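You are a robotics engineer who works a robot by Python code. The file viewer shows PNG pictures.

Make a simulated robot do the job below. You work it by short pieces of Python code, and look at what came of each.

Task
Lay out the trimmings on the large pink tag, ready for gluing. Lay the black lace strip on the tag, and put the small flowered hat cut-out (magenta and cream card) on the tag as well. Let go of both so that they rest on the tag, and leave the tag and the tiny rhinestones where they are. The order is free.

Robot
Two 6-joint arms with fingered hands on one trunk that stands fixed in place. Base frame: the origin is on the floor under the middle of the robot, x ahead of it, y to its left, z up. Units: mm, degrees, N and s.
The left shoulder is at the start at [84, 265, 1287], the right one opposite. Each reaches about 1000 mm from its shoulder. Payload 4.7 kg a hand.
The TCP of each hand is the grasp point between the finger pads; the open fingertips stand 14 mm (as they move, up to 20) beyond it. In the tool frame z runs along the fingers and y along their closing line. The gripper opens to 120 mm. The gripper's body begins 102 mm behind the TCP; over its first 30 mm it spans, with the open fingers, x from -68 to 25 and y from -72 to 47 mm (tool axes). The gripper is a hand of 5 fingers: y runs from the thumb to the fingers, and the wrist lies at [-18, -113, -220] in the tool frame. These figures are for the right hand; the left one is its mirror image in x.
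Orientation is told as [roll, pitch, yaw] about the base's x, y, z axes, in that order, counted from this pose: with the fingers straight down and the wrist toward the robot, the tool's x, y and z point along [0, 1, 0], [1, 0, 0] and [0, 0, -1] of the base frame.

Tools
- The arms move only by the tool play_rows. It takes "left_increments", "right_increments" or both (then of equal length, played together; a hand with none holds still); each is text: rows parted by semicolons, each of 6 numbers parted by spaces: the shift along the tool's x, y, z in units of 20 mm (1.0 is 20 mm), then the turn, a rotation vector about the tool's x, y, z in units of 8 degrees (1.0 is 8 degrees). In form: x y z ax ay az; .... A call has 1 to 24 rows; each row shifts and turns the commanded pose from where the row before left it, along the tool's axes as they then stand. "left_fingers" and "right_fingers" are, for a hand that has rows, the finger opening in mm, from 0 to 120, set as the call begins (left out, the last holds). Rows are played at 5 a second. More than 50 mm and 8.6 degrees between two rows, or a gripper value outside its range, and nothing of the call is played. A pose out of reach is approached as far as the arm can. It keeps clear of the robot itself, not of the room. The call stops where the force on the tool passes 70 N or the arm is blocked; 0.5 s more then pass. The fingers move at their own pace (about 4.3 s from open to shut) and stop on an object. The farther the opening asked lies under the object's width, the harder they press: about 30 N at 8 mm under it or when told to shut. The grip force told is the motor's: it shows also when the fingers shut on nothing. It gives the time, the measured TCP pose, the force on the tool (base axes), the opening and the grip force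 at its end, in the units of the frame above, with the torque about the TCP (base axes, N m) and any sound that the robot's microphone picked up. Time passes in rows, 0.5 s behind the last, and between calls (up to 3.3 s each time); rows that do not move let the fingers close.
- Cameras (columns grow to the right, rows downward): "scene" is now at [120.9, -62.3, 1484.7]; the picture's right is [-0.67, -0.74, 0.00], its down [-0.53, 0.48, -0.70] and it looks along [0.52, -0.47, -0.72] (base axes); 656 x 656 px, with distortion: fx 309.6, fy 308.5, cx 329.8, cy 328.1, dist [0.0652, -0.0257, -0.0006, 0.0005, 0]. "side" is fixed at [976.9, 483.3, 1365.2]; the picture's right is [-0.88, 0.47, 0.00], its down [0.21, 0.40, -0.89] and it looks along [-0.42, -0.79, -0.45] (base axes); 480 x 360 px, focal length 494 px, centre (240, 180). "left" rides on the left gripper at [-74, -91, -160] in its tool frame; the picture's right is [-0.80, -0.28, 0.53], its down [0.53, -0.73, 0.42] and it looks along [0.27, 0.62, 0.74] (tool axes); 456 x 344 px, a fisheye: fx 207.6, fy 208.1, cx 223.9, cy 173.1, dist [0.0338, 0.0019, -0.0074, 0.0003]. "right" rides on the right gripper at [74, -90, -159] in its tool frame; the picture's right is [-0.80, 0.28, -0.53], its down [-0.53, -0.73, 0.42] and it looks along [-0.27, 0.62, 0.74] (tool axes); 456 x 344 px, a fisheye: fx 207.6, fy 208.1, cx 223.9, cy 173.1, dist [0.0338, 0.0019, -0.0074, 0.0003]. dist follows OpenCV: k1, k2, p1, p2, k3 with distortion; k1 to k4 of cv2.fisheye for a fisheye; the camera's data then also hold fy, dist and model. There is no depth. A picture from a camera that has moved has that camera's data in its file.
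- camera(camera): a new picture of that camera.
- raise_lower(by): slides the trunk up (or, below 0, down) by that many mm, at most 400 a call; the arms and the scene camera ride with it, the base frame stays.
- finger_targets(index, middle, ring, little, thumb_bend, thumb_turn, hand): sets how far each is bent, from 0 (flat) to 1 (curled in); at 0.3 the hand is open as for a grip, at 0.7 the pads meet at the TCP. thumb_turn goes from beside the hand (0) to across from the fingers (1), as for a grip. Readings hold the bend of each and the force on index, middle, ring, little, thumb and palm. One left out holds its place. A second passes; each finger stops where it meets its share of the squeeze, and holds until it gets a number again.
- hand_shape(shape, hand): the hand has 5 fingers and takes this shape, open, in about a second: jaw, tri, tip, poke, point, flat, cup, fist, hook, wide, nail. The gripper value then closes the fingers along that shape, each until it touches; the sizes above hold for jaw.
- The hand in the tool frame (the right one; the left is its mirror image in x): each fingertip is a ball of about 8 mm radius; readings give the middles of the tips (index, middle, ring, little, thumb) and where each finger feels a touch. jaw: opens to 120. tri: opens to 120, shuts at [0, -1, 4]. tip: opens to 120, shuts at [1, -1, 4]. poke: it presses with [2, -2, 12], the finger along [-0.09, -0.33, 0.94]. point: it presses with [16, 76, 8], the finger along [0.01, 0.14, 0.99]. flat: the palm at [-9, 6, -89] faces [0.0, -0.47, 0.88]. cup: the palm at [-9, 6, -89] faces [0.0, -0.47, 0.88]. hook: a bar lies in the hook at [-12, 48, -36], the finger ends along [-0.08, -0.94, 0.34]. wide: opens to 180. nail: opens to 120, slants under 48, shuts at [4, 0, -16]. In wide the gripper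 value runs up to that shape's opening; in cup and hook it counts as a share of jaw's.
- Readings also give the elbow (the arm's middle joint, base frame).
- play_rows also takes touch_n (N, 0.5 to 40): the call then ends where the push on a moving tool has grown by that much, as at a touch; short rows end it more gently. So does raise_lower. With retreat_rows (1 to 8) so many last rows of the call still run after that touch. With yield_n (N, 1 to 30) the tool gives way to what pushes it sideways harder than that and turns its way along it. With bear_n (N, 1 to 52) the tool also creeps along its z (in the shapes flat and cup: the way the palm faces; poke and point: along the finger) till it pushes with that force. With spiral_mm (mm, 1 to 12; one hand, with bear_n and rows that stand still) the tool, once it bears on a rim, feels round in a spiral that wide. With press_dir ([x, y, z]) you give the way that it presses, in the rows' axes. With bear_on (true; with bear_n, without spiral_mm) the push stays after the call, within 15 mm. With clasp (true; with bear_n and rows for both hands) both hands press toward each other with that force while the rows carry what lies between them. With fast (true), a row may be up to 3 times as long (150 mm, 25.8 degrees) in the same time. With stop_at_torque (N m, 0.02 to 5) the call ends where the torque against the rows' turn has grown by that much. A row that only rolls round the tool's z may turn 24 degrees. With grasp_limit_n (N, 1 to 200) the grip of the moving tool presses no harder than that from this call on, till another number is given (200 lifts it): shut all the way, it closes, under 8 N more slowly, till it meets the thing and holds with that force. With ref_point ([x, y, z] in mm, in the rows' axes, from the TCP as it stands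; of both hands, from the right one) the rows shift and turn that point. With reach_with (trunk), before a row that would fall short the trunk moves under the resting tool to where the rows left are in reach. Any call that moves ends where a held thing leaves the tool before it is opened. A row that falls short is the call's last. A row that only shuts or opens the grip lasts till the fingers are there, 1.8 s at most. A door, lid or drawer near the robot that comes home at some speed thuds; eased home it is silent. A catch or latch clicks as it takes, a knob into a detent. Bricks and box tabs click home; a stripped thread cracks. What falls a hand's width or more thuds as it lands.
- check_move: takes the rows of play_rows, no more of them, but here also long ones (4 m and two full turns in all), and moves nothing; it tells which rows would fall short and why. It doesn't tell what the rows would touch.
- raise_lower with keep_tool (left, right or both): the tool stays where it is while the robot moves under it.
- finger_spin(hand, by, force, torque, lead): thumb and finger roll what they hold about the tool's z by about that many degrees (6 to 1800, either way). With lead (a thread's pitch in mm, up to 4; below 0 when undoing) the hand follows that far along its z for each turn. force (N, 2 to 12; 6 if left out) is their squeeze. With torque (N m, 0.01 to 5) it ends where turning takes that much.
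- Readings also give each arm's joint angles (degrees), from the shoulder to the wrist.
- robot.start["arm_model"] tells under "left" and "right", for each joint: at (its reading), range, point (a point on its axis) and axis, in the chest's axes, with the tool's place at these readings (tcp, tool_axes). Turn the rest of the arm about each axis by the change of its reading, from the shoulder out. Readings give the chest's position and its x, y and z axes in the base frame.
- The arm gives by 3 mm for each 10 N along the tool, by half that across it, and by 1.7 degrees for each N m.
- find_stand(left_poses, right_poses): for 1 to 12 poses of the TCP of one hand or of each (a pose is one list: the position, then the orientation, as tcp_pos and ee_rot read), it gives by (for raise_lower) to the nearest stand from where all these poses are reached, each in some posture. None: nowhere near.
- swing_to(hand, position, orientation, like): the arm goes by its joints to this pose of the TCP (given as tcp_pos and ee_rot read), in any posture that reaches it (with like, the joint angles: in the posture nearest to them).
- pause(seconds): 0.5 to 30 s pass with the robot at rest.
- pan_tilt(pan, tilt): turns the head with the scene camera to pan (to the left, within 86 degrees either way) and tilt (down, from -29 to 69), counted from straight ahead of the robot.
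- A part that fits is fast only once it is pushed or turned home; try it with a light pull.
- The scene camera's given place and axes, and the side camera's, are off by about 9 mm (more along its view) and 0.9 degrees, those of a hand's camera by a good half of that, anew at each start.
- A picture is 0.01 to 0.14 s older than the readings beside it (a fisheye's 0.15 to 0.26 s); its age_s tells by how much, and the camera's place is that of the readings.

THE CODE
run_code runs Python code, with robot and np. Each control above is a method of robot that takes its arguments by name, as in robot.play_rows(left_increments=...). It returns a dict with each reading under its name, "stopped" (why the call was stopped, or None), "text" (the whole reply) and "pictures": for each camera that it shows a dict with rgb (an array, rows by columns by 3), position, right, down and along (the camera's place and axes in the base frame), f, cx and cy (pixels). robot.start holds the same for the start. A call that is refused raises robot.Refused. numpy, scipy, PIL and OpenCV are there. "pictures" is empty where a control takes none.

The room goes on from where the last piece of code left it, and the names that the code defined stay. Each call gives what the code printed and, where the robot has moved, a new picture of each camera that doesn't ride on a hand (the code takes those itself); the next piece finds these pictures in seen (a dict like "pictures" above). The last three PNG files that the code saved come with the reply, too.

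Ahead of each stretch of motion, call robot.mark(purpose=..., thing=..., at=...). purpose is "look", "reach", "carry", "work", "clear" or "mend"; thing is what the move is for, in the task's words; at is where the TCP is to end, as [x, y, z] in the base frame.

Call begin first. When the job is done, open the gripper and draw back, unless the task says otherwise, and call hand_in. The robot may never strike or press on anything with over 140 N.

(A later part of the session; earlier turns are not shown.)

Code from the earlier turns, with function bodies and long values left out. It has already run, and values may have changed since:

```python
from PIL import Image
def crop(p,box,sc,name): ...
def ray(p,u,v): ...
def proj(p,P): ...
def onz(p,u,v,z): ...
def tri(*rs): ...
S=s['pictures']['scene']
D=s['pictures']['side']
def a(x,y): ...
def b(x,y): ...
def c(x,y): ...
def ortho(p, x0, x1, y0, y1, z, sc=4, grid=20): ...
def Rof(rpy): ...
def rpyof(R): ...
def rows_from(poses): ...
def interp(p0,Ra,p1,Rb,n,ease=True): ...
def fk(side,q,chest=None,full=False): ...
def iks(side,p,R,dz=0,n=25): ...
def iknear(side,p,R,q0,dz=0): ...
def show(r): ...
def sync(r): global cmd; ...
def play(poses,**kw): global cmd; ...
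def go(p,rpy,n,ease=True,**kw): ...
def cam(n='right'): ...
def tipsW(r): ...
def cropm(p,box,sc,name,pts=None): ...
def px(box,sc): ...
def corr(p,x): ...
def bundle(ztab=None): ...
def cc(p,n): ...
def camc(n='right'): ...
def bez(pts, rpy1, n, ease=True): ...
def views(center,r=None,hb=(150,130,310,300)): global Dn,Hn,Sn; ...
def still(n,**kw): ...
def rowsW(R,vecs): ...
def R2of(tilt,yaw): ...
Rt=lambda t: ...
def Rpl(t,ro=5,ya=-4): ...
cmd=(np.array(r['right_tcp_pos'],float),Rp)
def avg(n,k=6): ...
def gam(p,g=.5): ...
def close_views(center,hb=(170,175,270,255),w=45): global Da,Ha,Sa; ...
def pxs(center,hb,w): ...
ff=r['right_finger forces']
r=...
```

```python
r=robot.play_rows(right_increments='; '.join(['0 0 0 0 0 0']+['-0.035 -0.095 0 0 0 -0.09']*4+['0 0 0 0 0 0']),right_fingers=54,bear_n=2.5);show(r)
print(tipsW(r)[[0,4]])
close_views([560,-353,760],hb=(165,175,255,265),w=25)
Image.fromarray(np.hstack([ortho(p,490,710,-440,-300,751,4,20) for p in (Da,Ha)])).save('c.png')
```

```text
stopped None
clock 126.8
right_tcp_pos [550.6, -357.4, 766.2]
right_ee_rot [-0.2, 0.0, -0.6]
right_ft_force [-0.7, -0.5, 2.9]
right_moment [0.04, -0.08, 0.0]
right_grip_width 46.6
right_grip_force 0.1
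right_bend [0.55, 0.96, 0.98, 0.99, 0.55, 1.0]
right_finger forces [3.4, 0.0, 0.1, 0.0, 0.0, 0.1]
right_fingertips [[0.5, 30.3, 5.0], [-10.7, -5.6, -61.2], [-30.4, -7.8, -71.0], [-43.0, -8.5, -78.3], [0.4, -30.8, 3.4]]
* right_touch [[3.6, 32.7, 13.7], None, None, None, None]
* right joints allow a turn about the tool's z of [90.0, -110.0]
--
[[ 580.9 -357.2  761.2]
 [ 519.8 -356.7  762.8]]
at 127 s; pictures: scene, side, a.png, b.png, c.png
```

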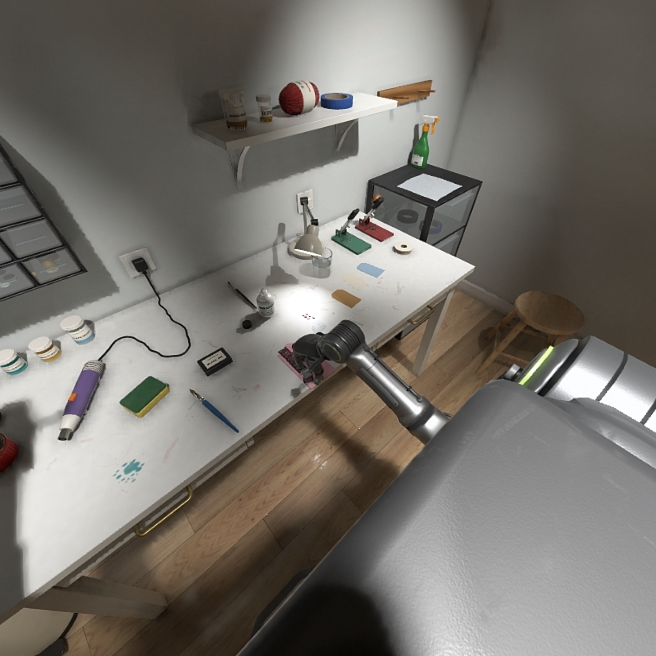

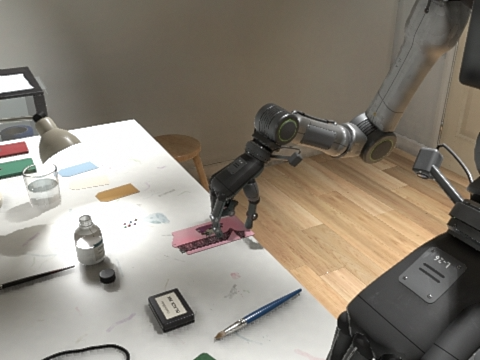

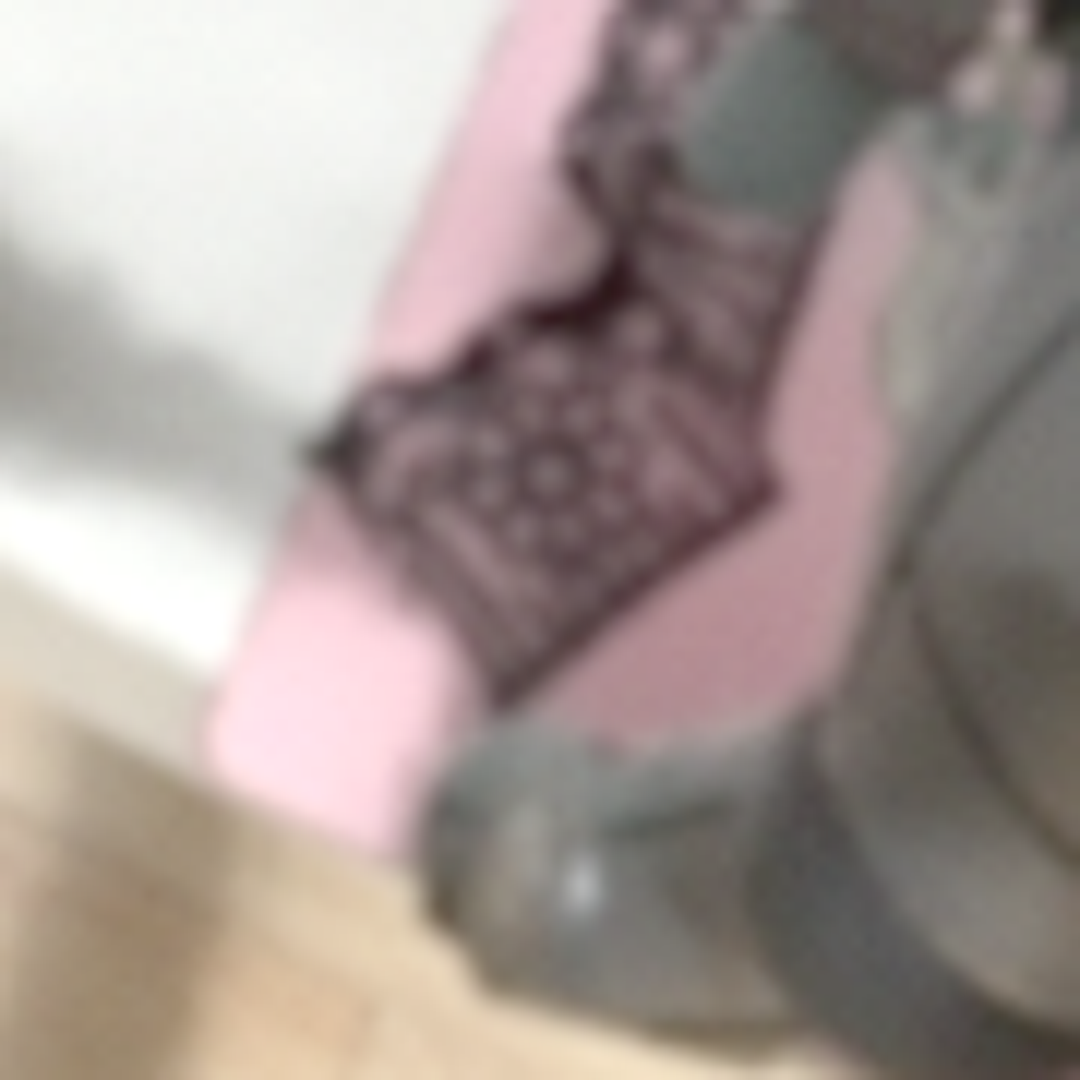

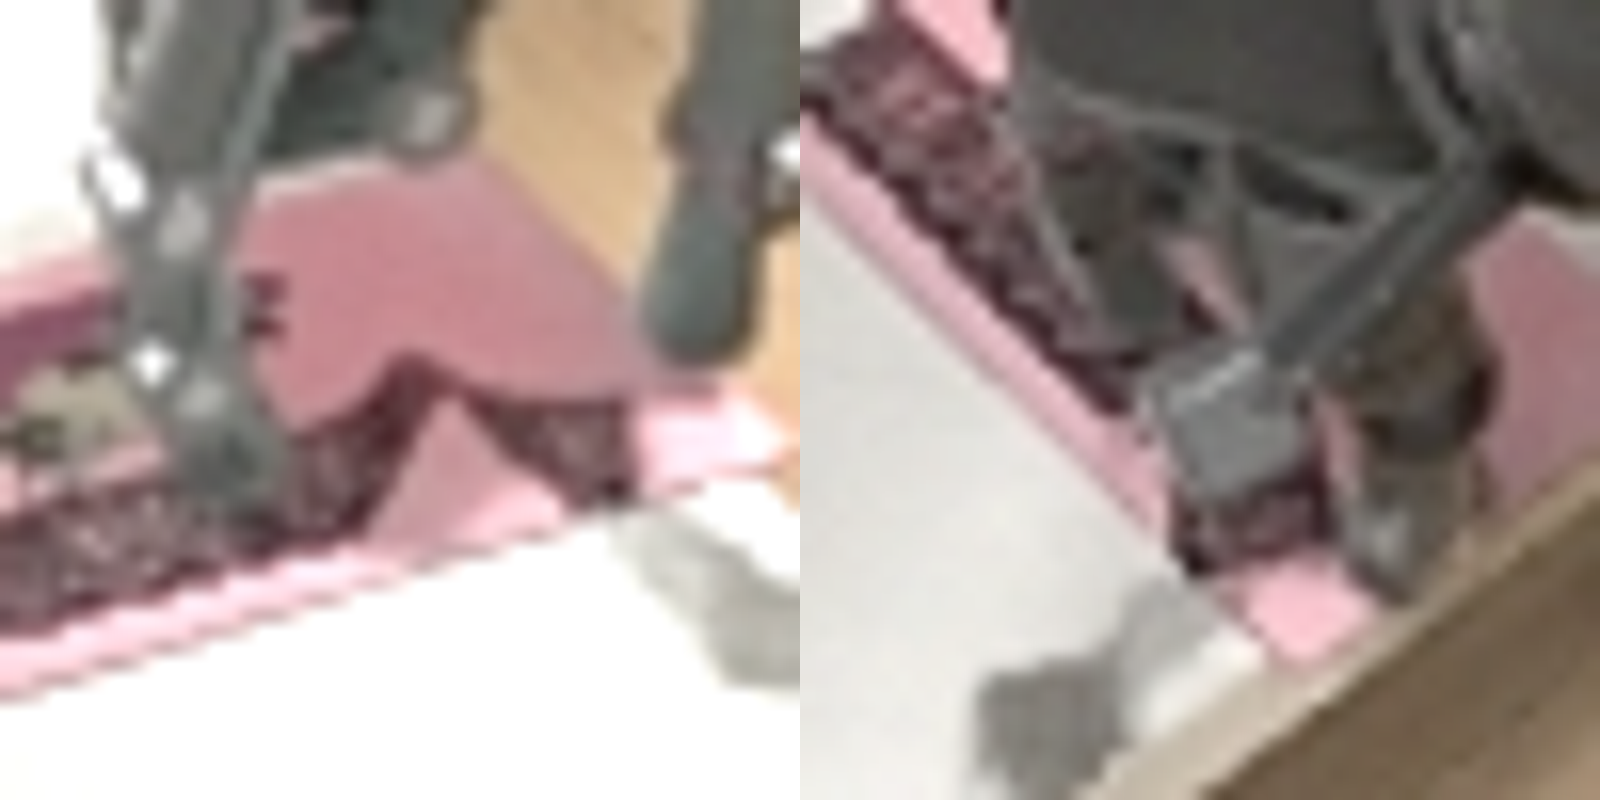

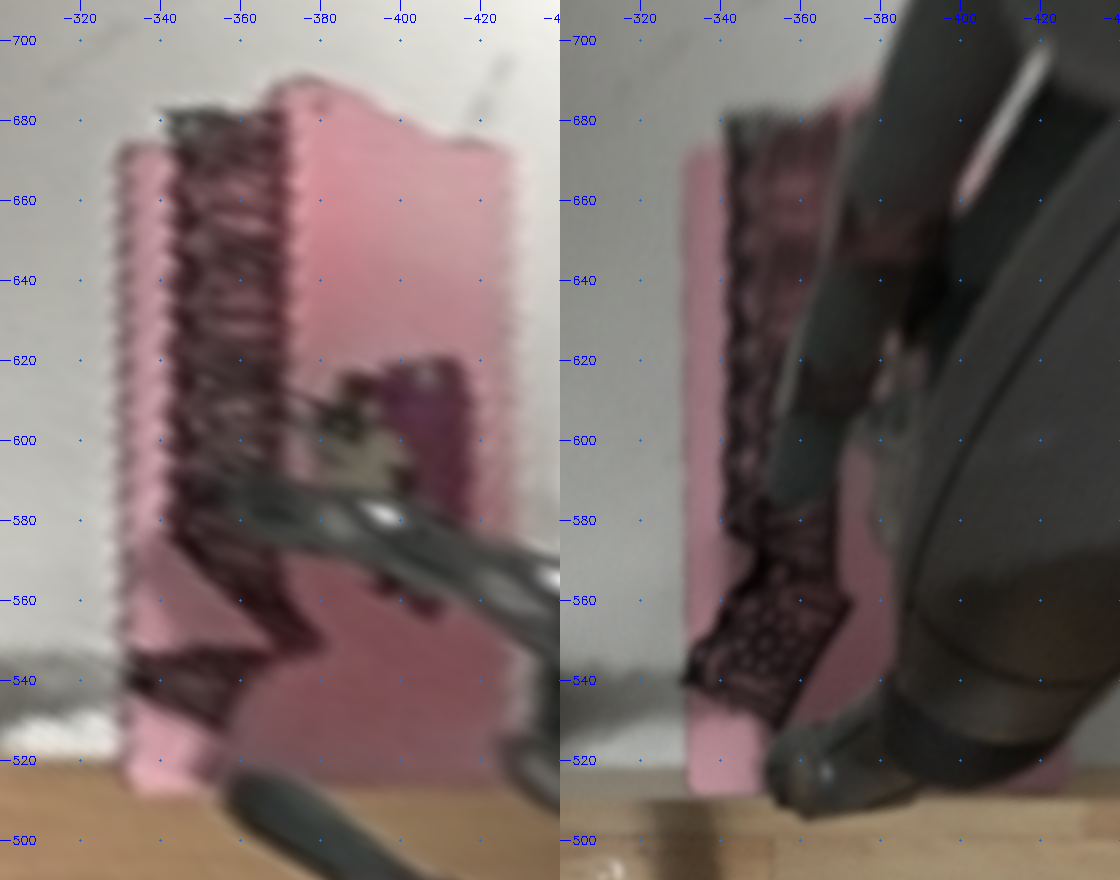

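```python
fh,fd,fs=pxs([560,-353,760],(165,175,255,265),25)
print('ridge right',tri(ray(Ha,*fh(785,492)),ray(Da,*fd(410,355))))
print('ridge left',tri(ray(Ha,*fh(620,270)),ray(Da,*fd(447,395))))
close_views([560,-353,760],hb=(165,175,255,265),w=25)
print(tri(ray(Ha,*fh(762,140)),ray(Da,*fd(225,455))))
```

```text
ridge right (array([ 554.3, -368.8,  759.5]), [np.float64(0.44979864941747755), np.float64(0.4497986494175174)])
ridge left (array([ 560.3, -344.6,  767.8]), [np.float64(0.14593597188422736), np.float64(0.14593597188428759)])
(array([ 587.5, -357.5,  758.5]), [np.float64(1.0122341530971386), np.float64(1.0122341530970846)])
at 127 s; pictures: a.png, b.png
```

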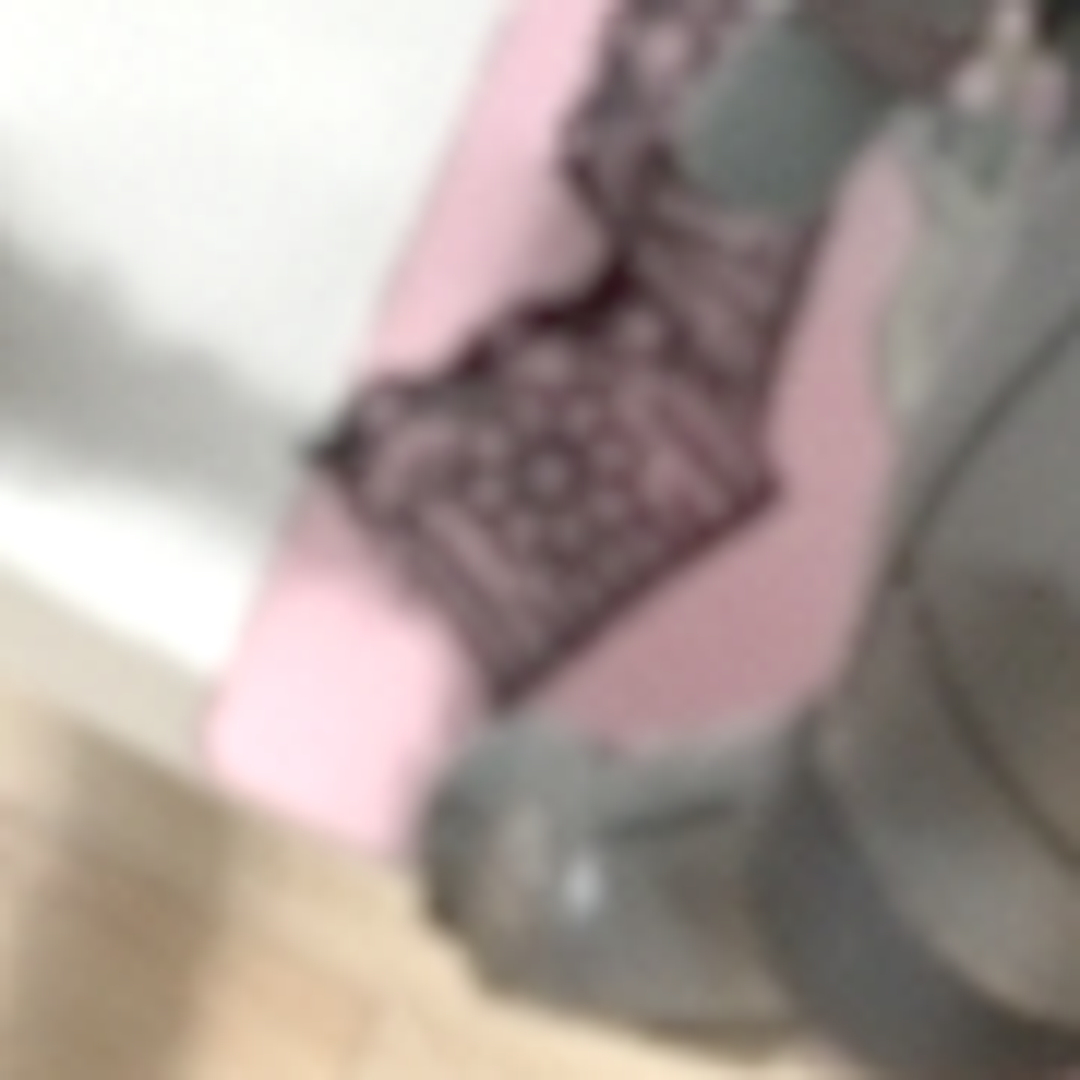

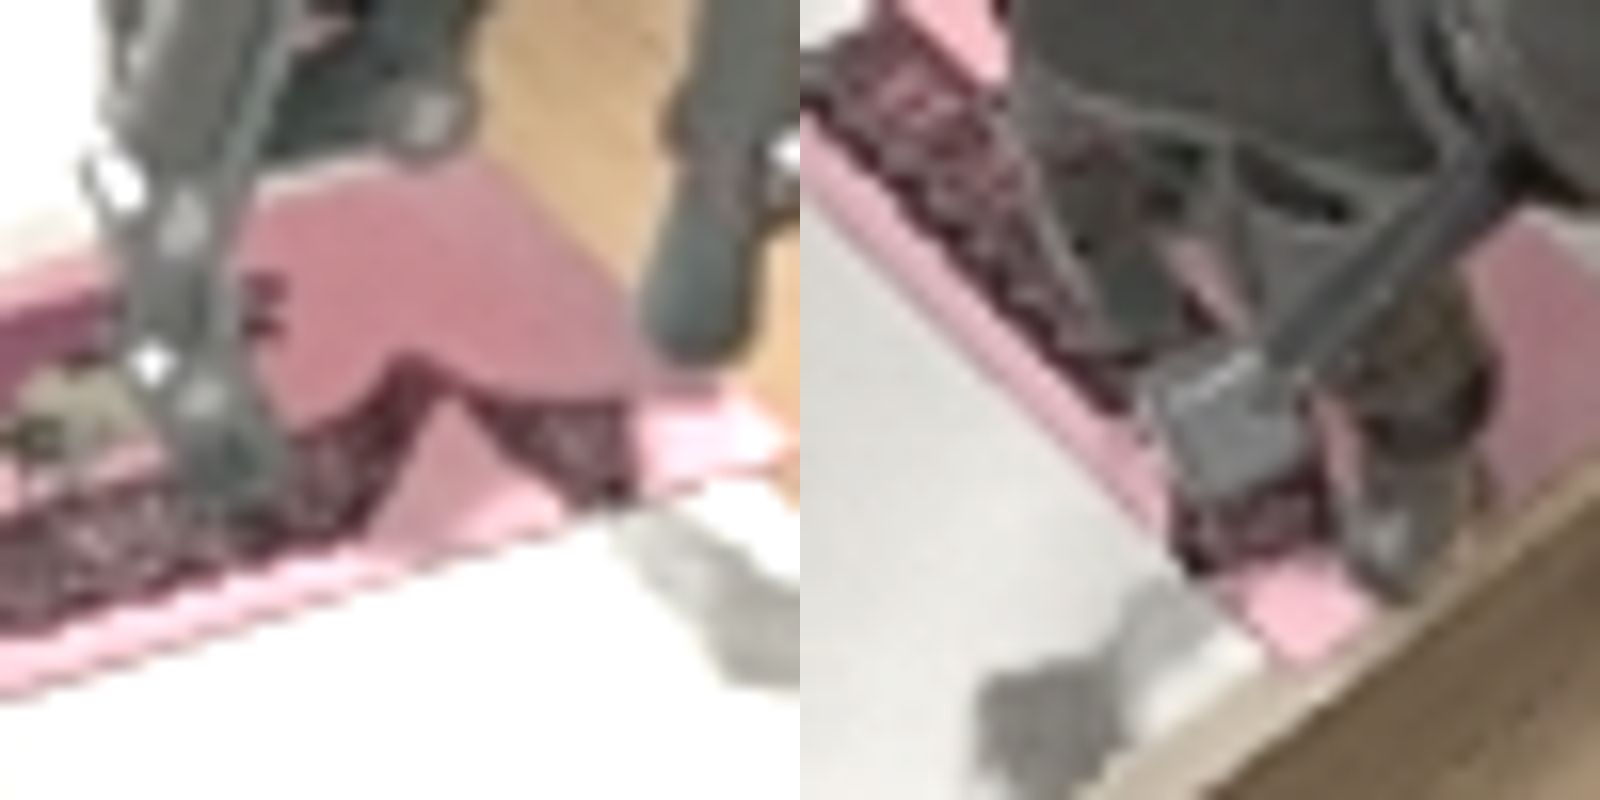

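```python
sync(r)
robot.mark(purpose='work',thing='black lace strip',at=[508,-355,767])
way=[(550.6,771),(547,779),(539,785),(529,787),(522,785),(519.5,780),(516,776),(513,773),(510.5,770.5)]
r=play([cmd]+[(np.array([x,-355.5 if i else cmd[0][1],z]),cmd[1]) for i,(x,z) in enumerate(way)])
dz=r['right_tcp_pos'][2]-766
r=go(cmd[0]+[-2,0,-dz],rpyof(cmd[1]),3,ease=False,touch_n=1.2)
print(tipsW(r)[[0,4]])
close_views([560,-353,760],hb=(165,155,255,245),w=25)
Image.fromarray(np.hstack([ortho(p,490,710,-440,-300,751,4,20) for p in (Sa,Da,Ha)])).save('c.png')
```

```text
stopped None
clock 129.6
right_tcp_pos [511.7, -356.2, 770.3]
right_ee_rot [-0.2, 0.0, -0.6]
right_ft_force [0.8, 0.9, -0.2]
right_moment [0.0, 0.01, -0.01]
right_grip_width 54.0
right_grip_force 0.0
right_bend [0.51, 0.93, 0.95, 0.96, 0.52, 1.0]
right_finger forces [0.0, 0.0, 0.1, 0.0, 0.0, 0.0]
right_fingertips [[-0.3, 35.9, 3.9], [-10.9, -5.3, -55.9], [-30.0, -8.7, -65.8], [-42.1, -10.5, -72.5], [0.5, -37.5, 3.7]]
* right joints allow a turn about the tool's z of [90.0, -110.0]
--
stopped stopped in row 3 (right hand): the force on the tool changed by as much as was asked; the commanded pose now lies on the row's line, as far along as the tool got
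clock 131.0
right_tcp_pos [511.1, -355.6, 766.6]
right_ee_rot [-0.2, 0.0, -0.6]
right_ft_force [0.1, -0.4, -0.1]
right_moment [-0.03, -0.03, -0.03]
right_grip_width 54.0
right_grip_force 0.1
right_bend [0.51, 0.93, 0.95, 0.96, 0.52, 1.0]
right_finger forces [0.4, 0.1, 0.1, 0.0, 0.0, 0.0]
right_fingertips [[-0.3, 35.9, 3.9], [-10.9, -5.3, -55.9], [-30.0, -8.7, -65.8], [-42.1, -10.5, -72.5], [0.5, -37.5, 3.7]]
* right_touch [[2.4, 38.6, 14.9], None, None, None, None]
* right joints allow a turn about the tool's z of [90.0, -110.0]
* stopped in row 3 (right hand) the force on the tool changed by as much as was asked; the commanded pose now lies on the row's line, as far along as the tool got
--
[[ 547.  -356.3  762.7]
 [ 473.6 -354.7  762.9]]
at 131 s; pictures: scene, side, a.png, b.png, c.png
```

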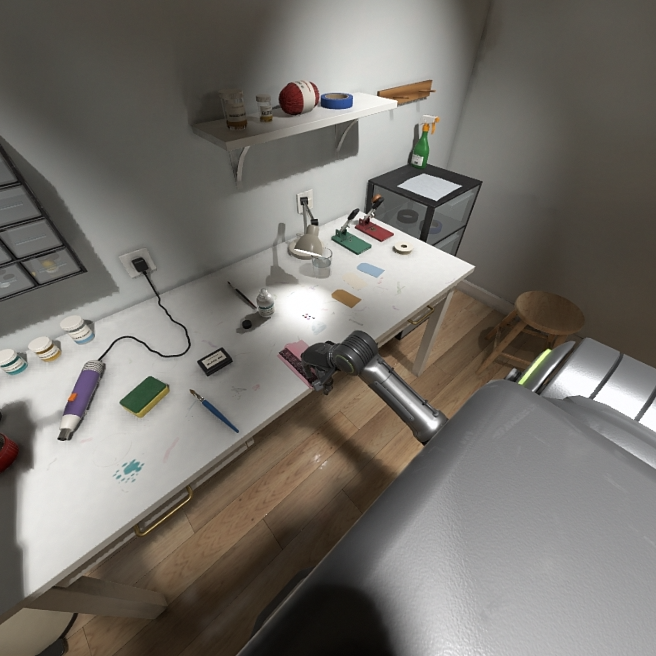

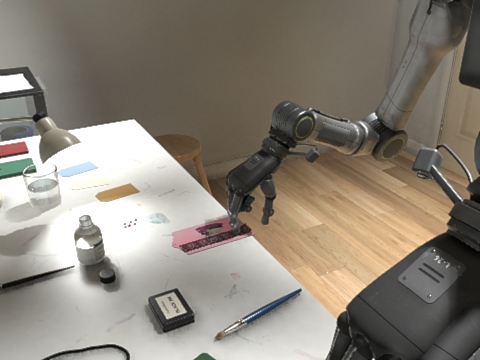

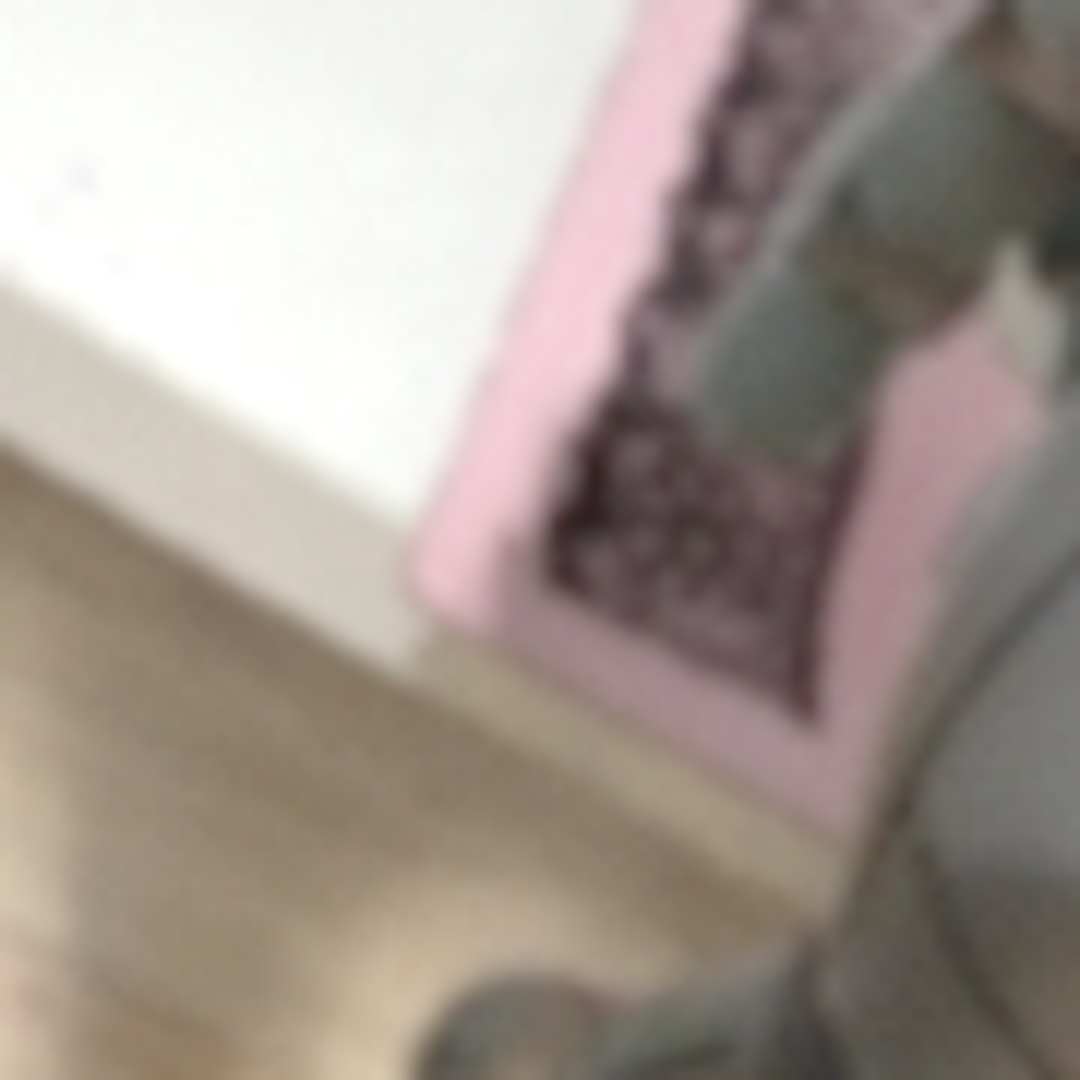

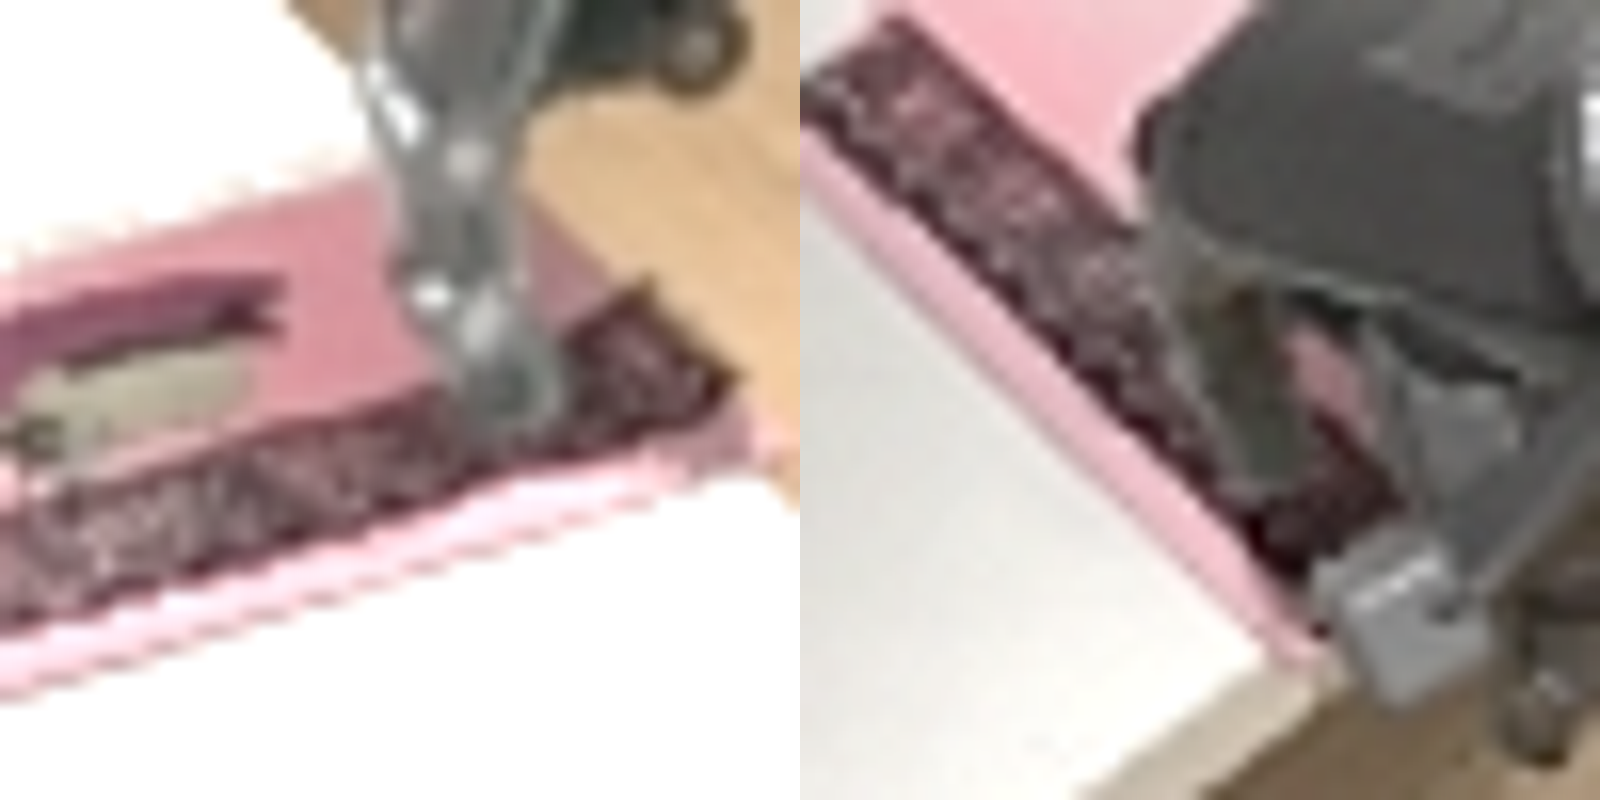

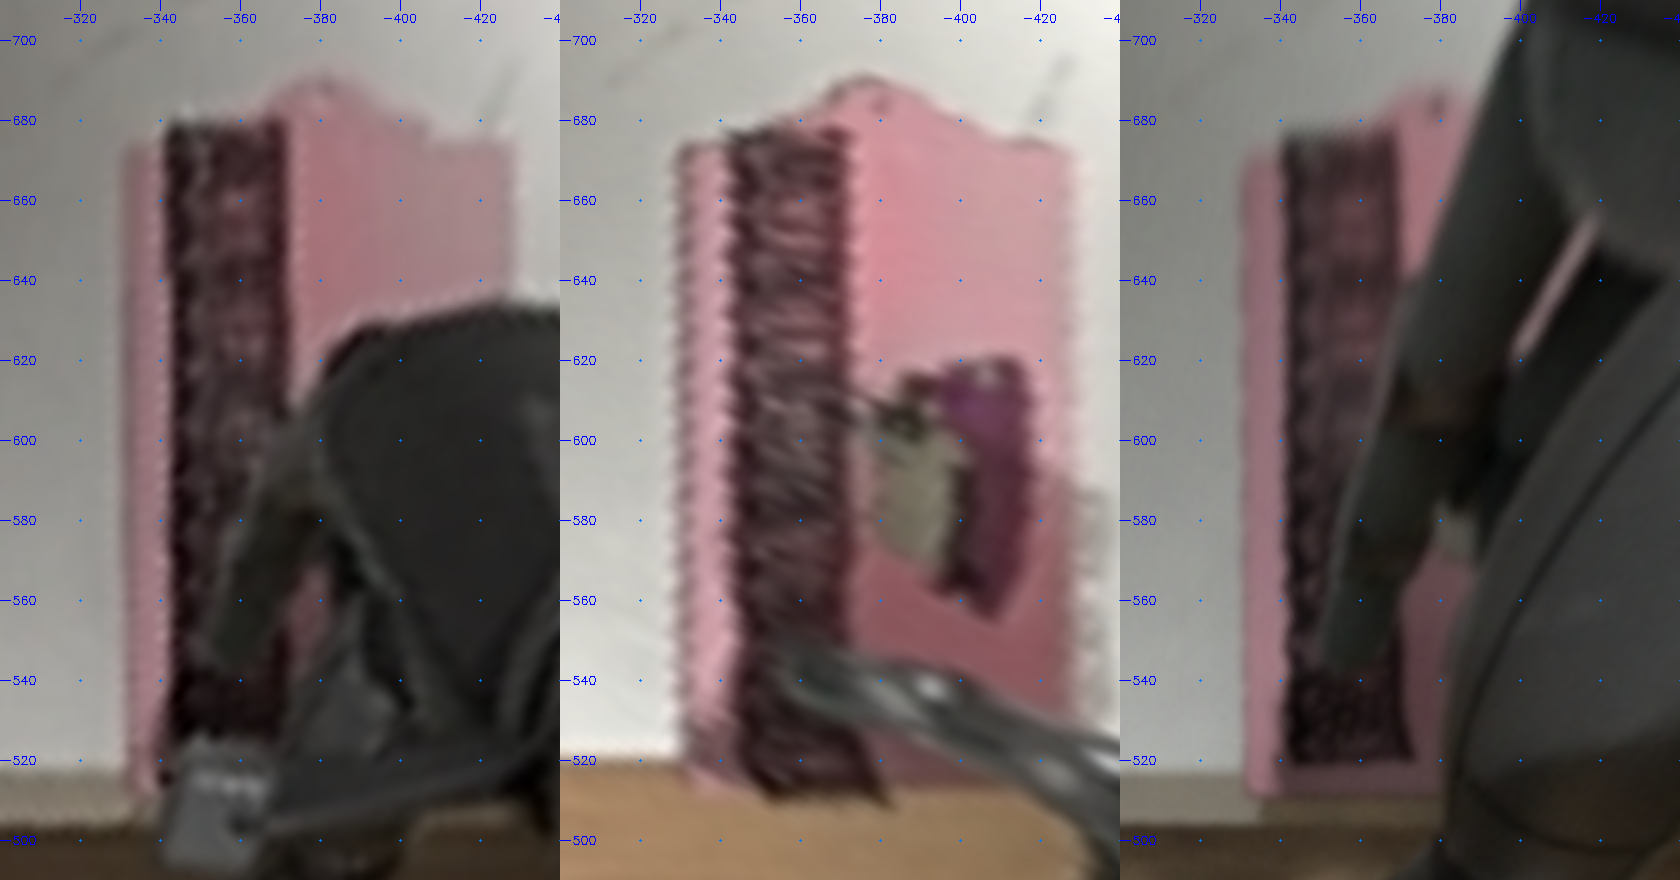

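```python
sync(r)
robot.mark(purpose='clear',thing='black lace strip',at=[489,-357,784])
r=play(bez([cmd[0]+[0,0,17],[489,-357,784]],rpyof(cmd[1]),5))
close_views([560,-353,760],hb=(165,145,255,235),w=25)
Image.fromarray(np.hstack([ortho(p,490,710,-440,-300,751,4,20) for p in (Sa,Da,Ha)])).save('c.png')
```

```text
stopped None
clock 132.3
right_tcp_pos [487.2, -357.1, 784.6]
right_ee_rot [-0.3, 0.0, -0.6]
right_ft_force [-0.8, -0.1, 0.1]
right_moment [-0.04, -0.03, 0.05]
right_grip_width 54.0
right_grip_force 0.1
right_bend [0.51, 0.93, 0.95, 0.96, 0.52, 1.0]
right_finger forces [0.1, 0.0, 0.1, 0.1, 0.1, 0.1]
right_fingertips [[1.3, 36.5, 4.6], [-10.9, -5.3, -55.9], [-30.0, -8.7, -65.8], [-42.1, -10.5, -72.5], [0.5, -37.5, 3.7]]
* right joints allow a turn about the tool's z of [90.0, -110.0]
--
at 132 s; pictures: scene, side, a.png, b.png, c.png
```

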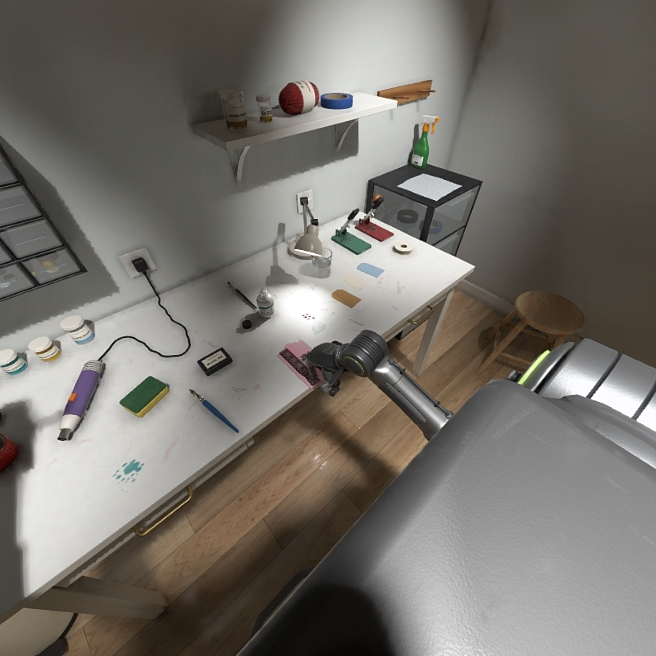

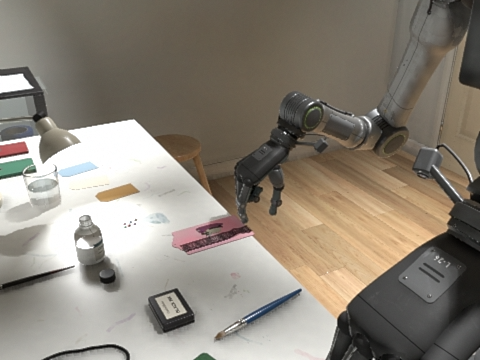

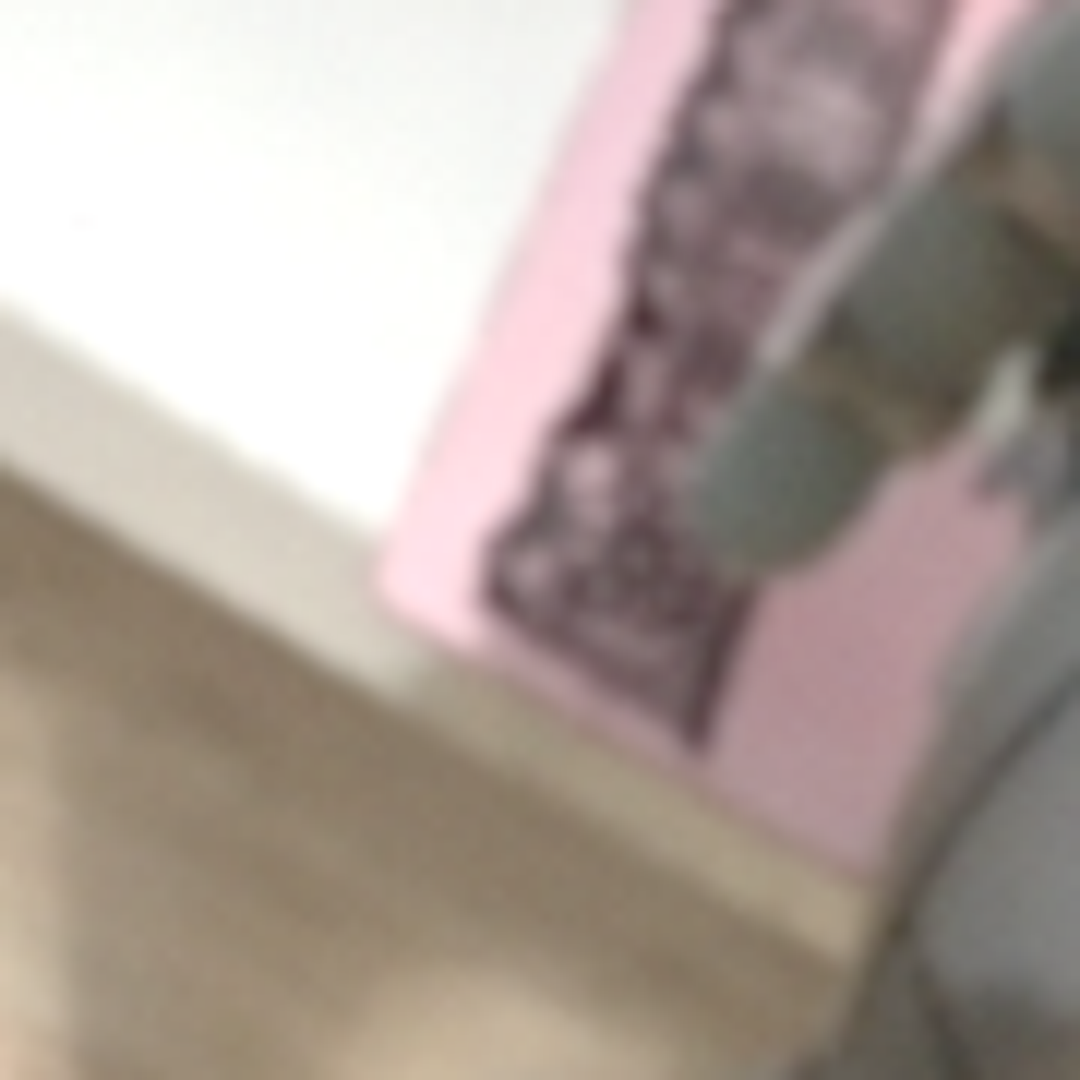

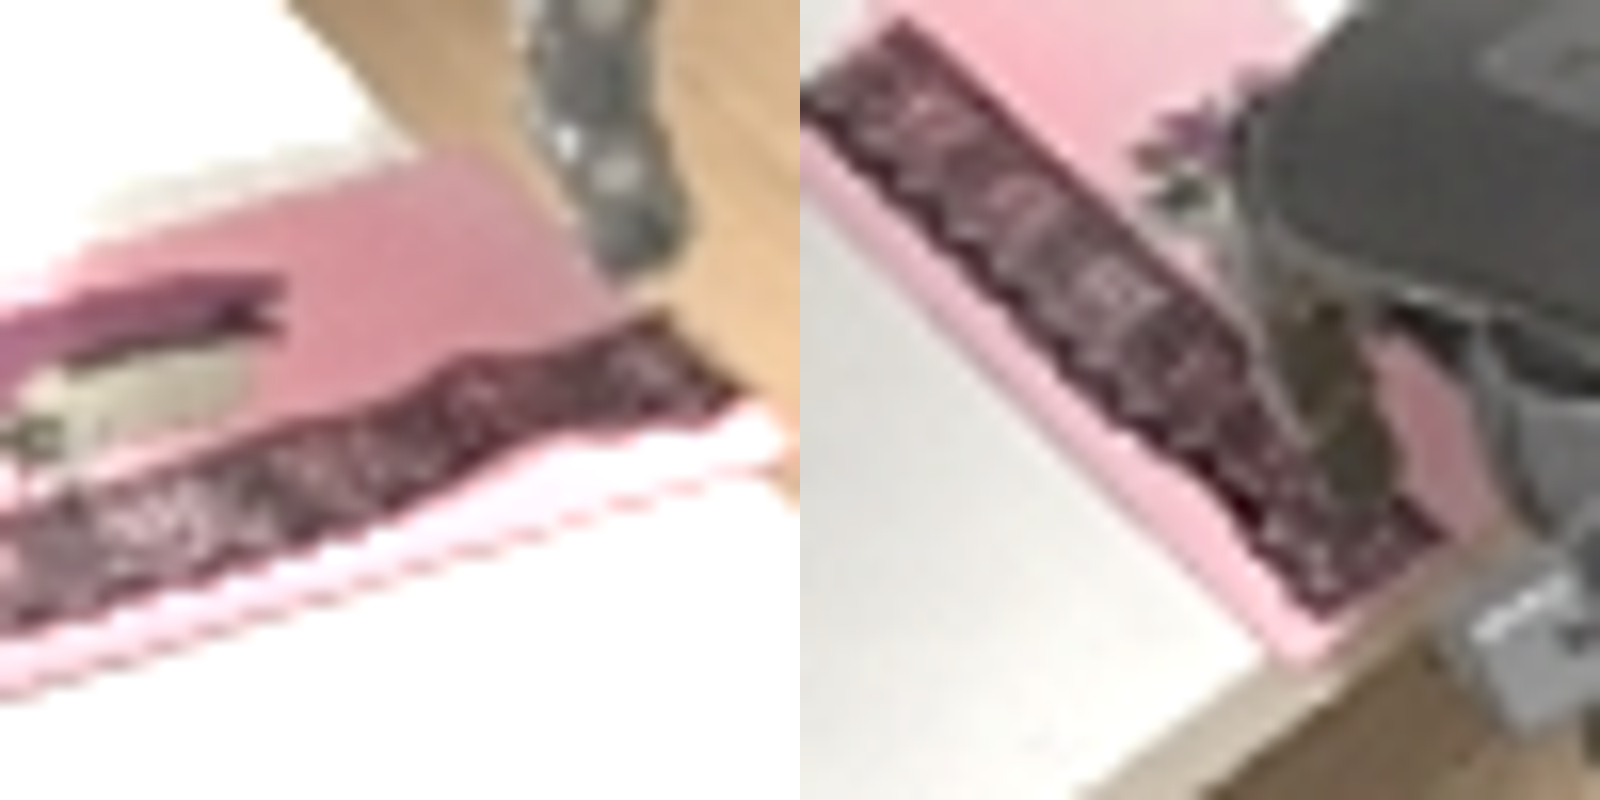

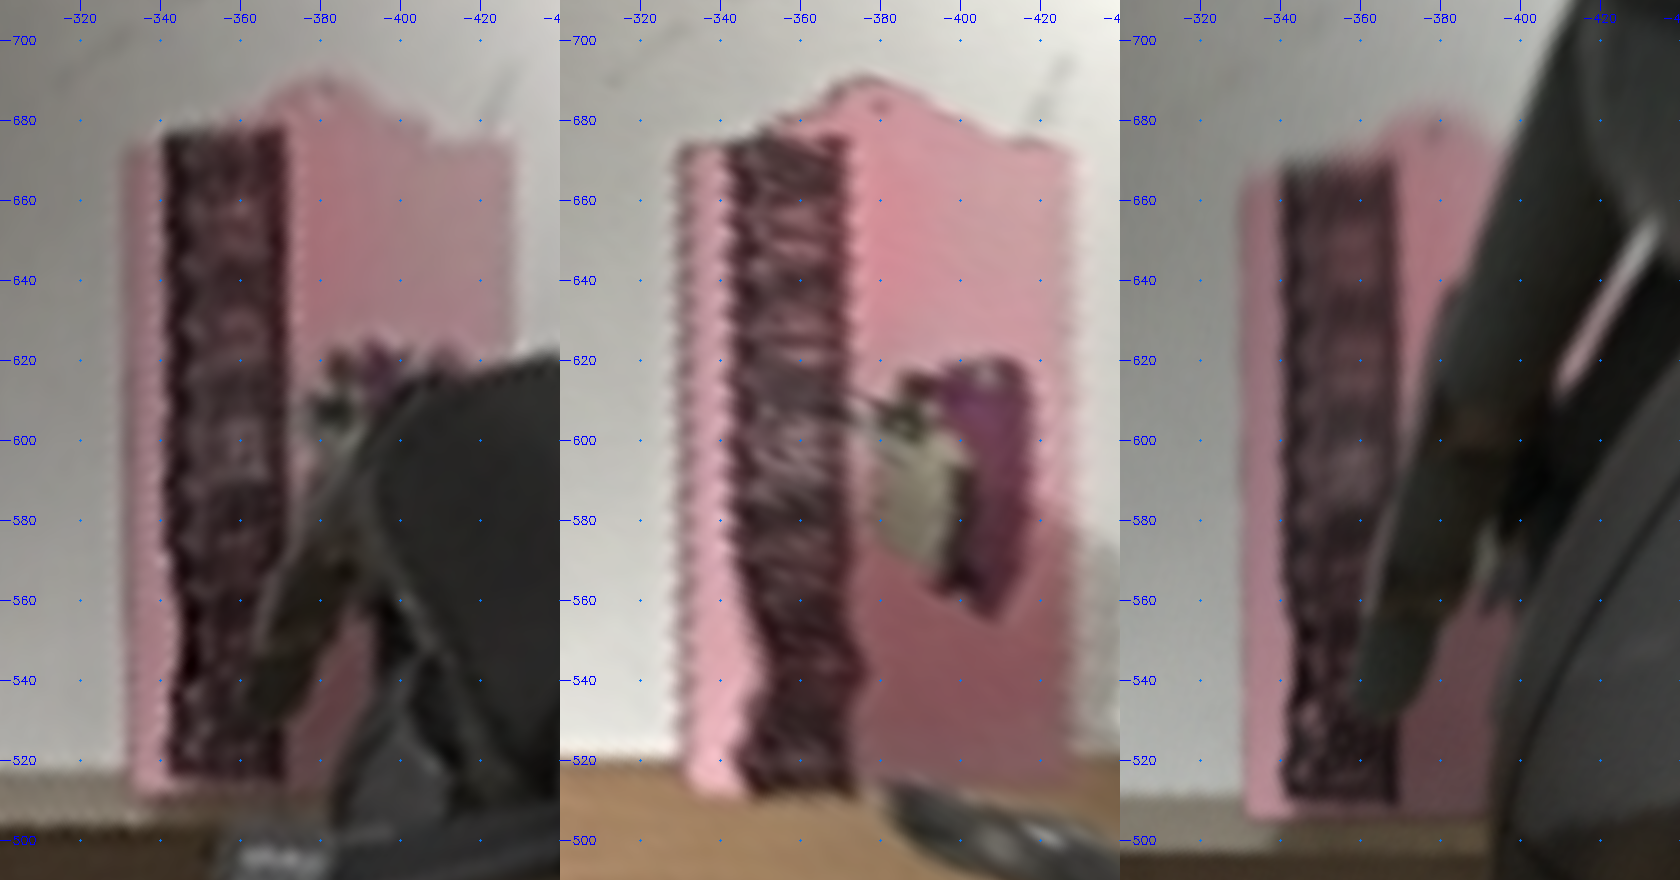

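```python
sync(r)
P=bez([[465,-365,825],[390,-440,885]],[0,0,0],10)
ck=robot.check_move(right_increments=rows_from(P))['text'];print(ck)
robot.mark(purpose='clear',thing='black lace strip',at=[390,-440,885])
if ck.startswith('every'): r=play(P,right_fingers=120)
Sf,Df=camc('scene'),camc('side')
Image.fromarray(np.hstack([ortho(p,490,780,-550,-300,750.5,3,50) for p in (cc(D,'side'),Df)])).save('a.png')
Image.fromarray(np.hstack([ortho(p,490,780,-550,-300,750.5,3,50) for p in (cc(S,'scene'),Sf)])).save('b.png')
Image.fromarray(np.hstack([D['rgb'][100:,:330],Df['rgb'][100:,:330]])).resize((1650,650),Image.BICUBIC).save('c.png')
```

```text
every row is in reach
right fingertips at the last pose, as now bent (base frame): [[427.0, -439.0, 880.0], [386.0, -452.0, 941.0], [384.0, -471.0, 951.0], [382.0, -484.0, 958.0], [354.0, -441.0, 882.0]]
stopped None
clock 134.8
right_tcp_pos [390.0, -441.7, 884.6]
right_ee_rot [0.1, 0.3, 0.4]
right_ft_force [0.5, -0.7, -0.8]
right_moment [0.0, -0.02, 0.0]
right_grip_width 109.4
right_grip_force 0.0
right_bend [0.31, 0.93, 0.95, 0.96, 0.33, 0.97]
right_finger forces [0.0, 0.1, 0.0, 0.0, 0.1, 0.0]
right_fingertips [[-0.7, 68.6, 3.0], [-10.9, -5.3, -55.9], [-30.0, -8.7, -65.8], [-42.1, -10.5, -72.5], [-0.1, -69.1, 1.8]]
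* right joints allow a turn about the tool's z of [30.0, -120.0]
--
at 137 s; pictures: scene, side, a.png, b.png, c.png
```

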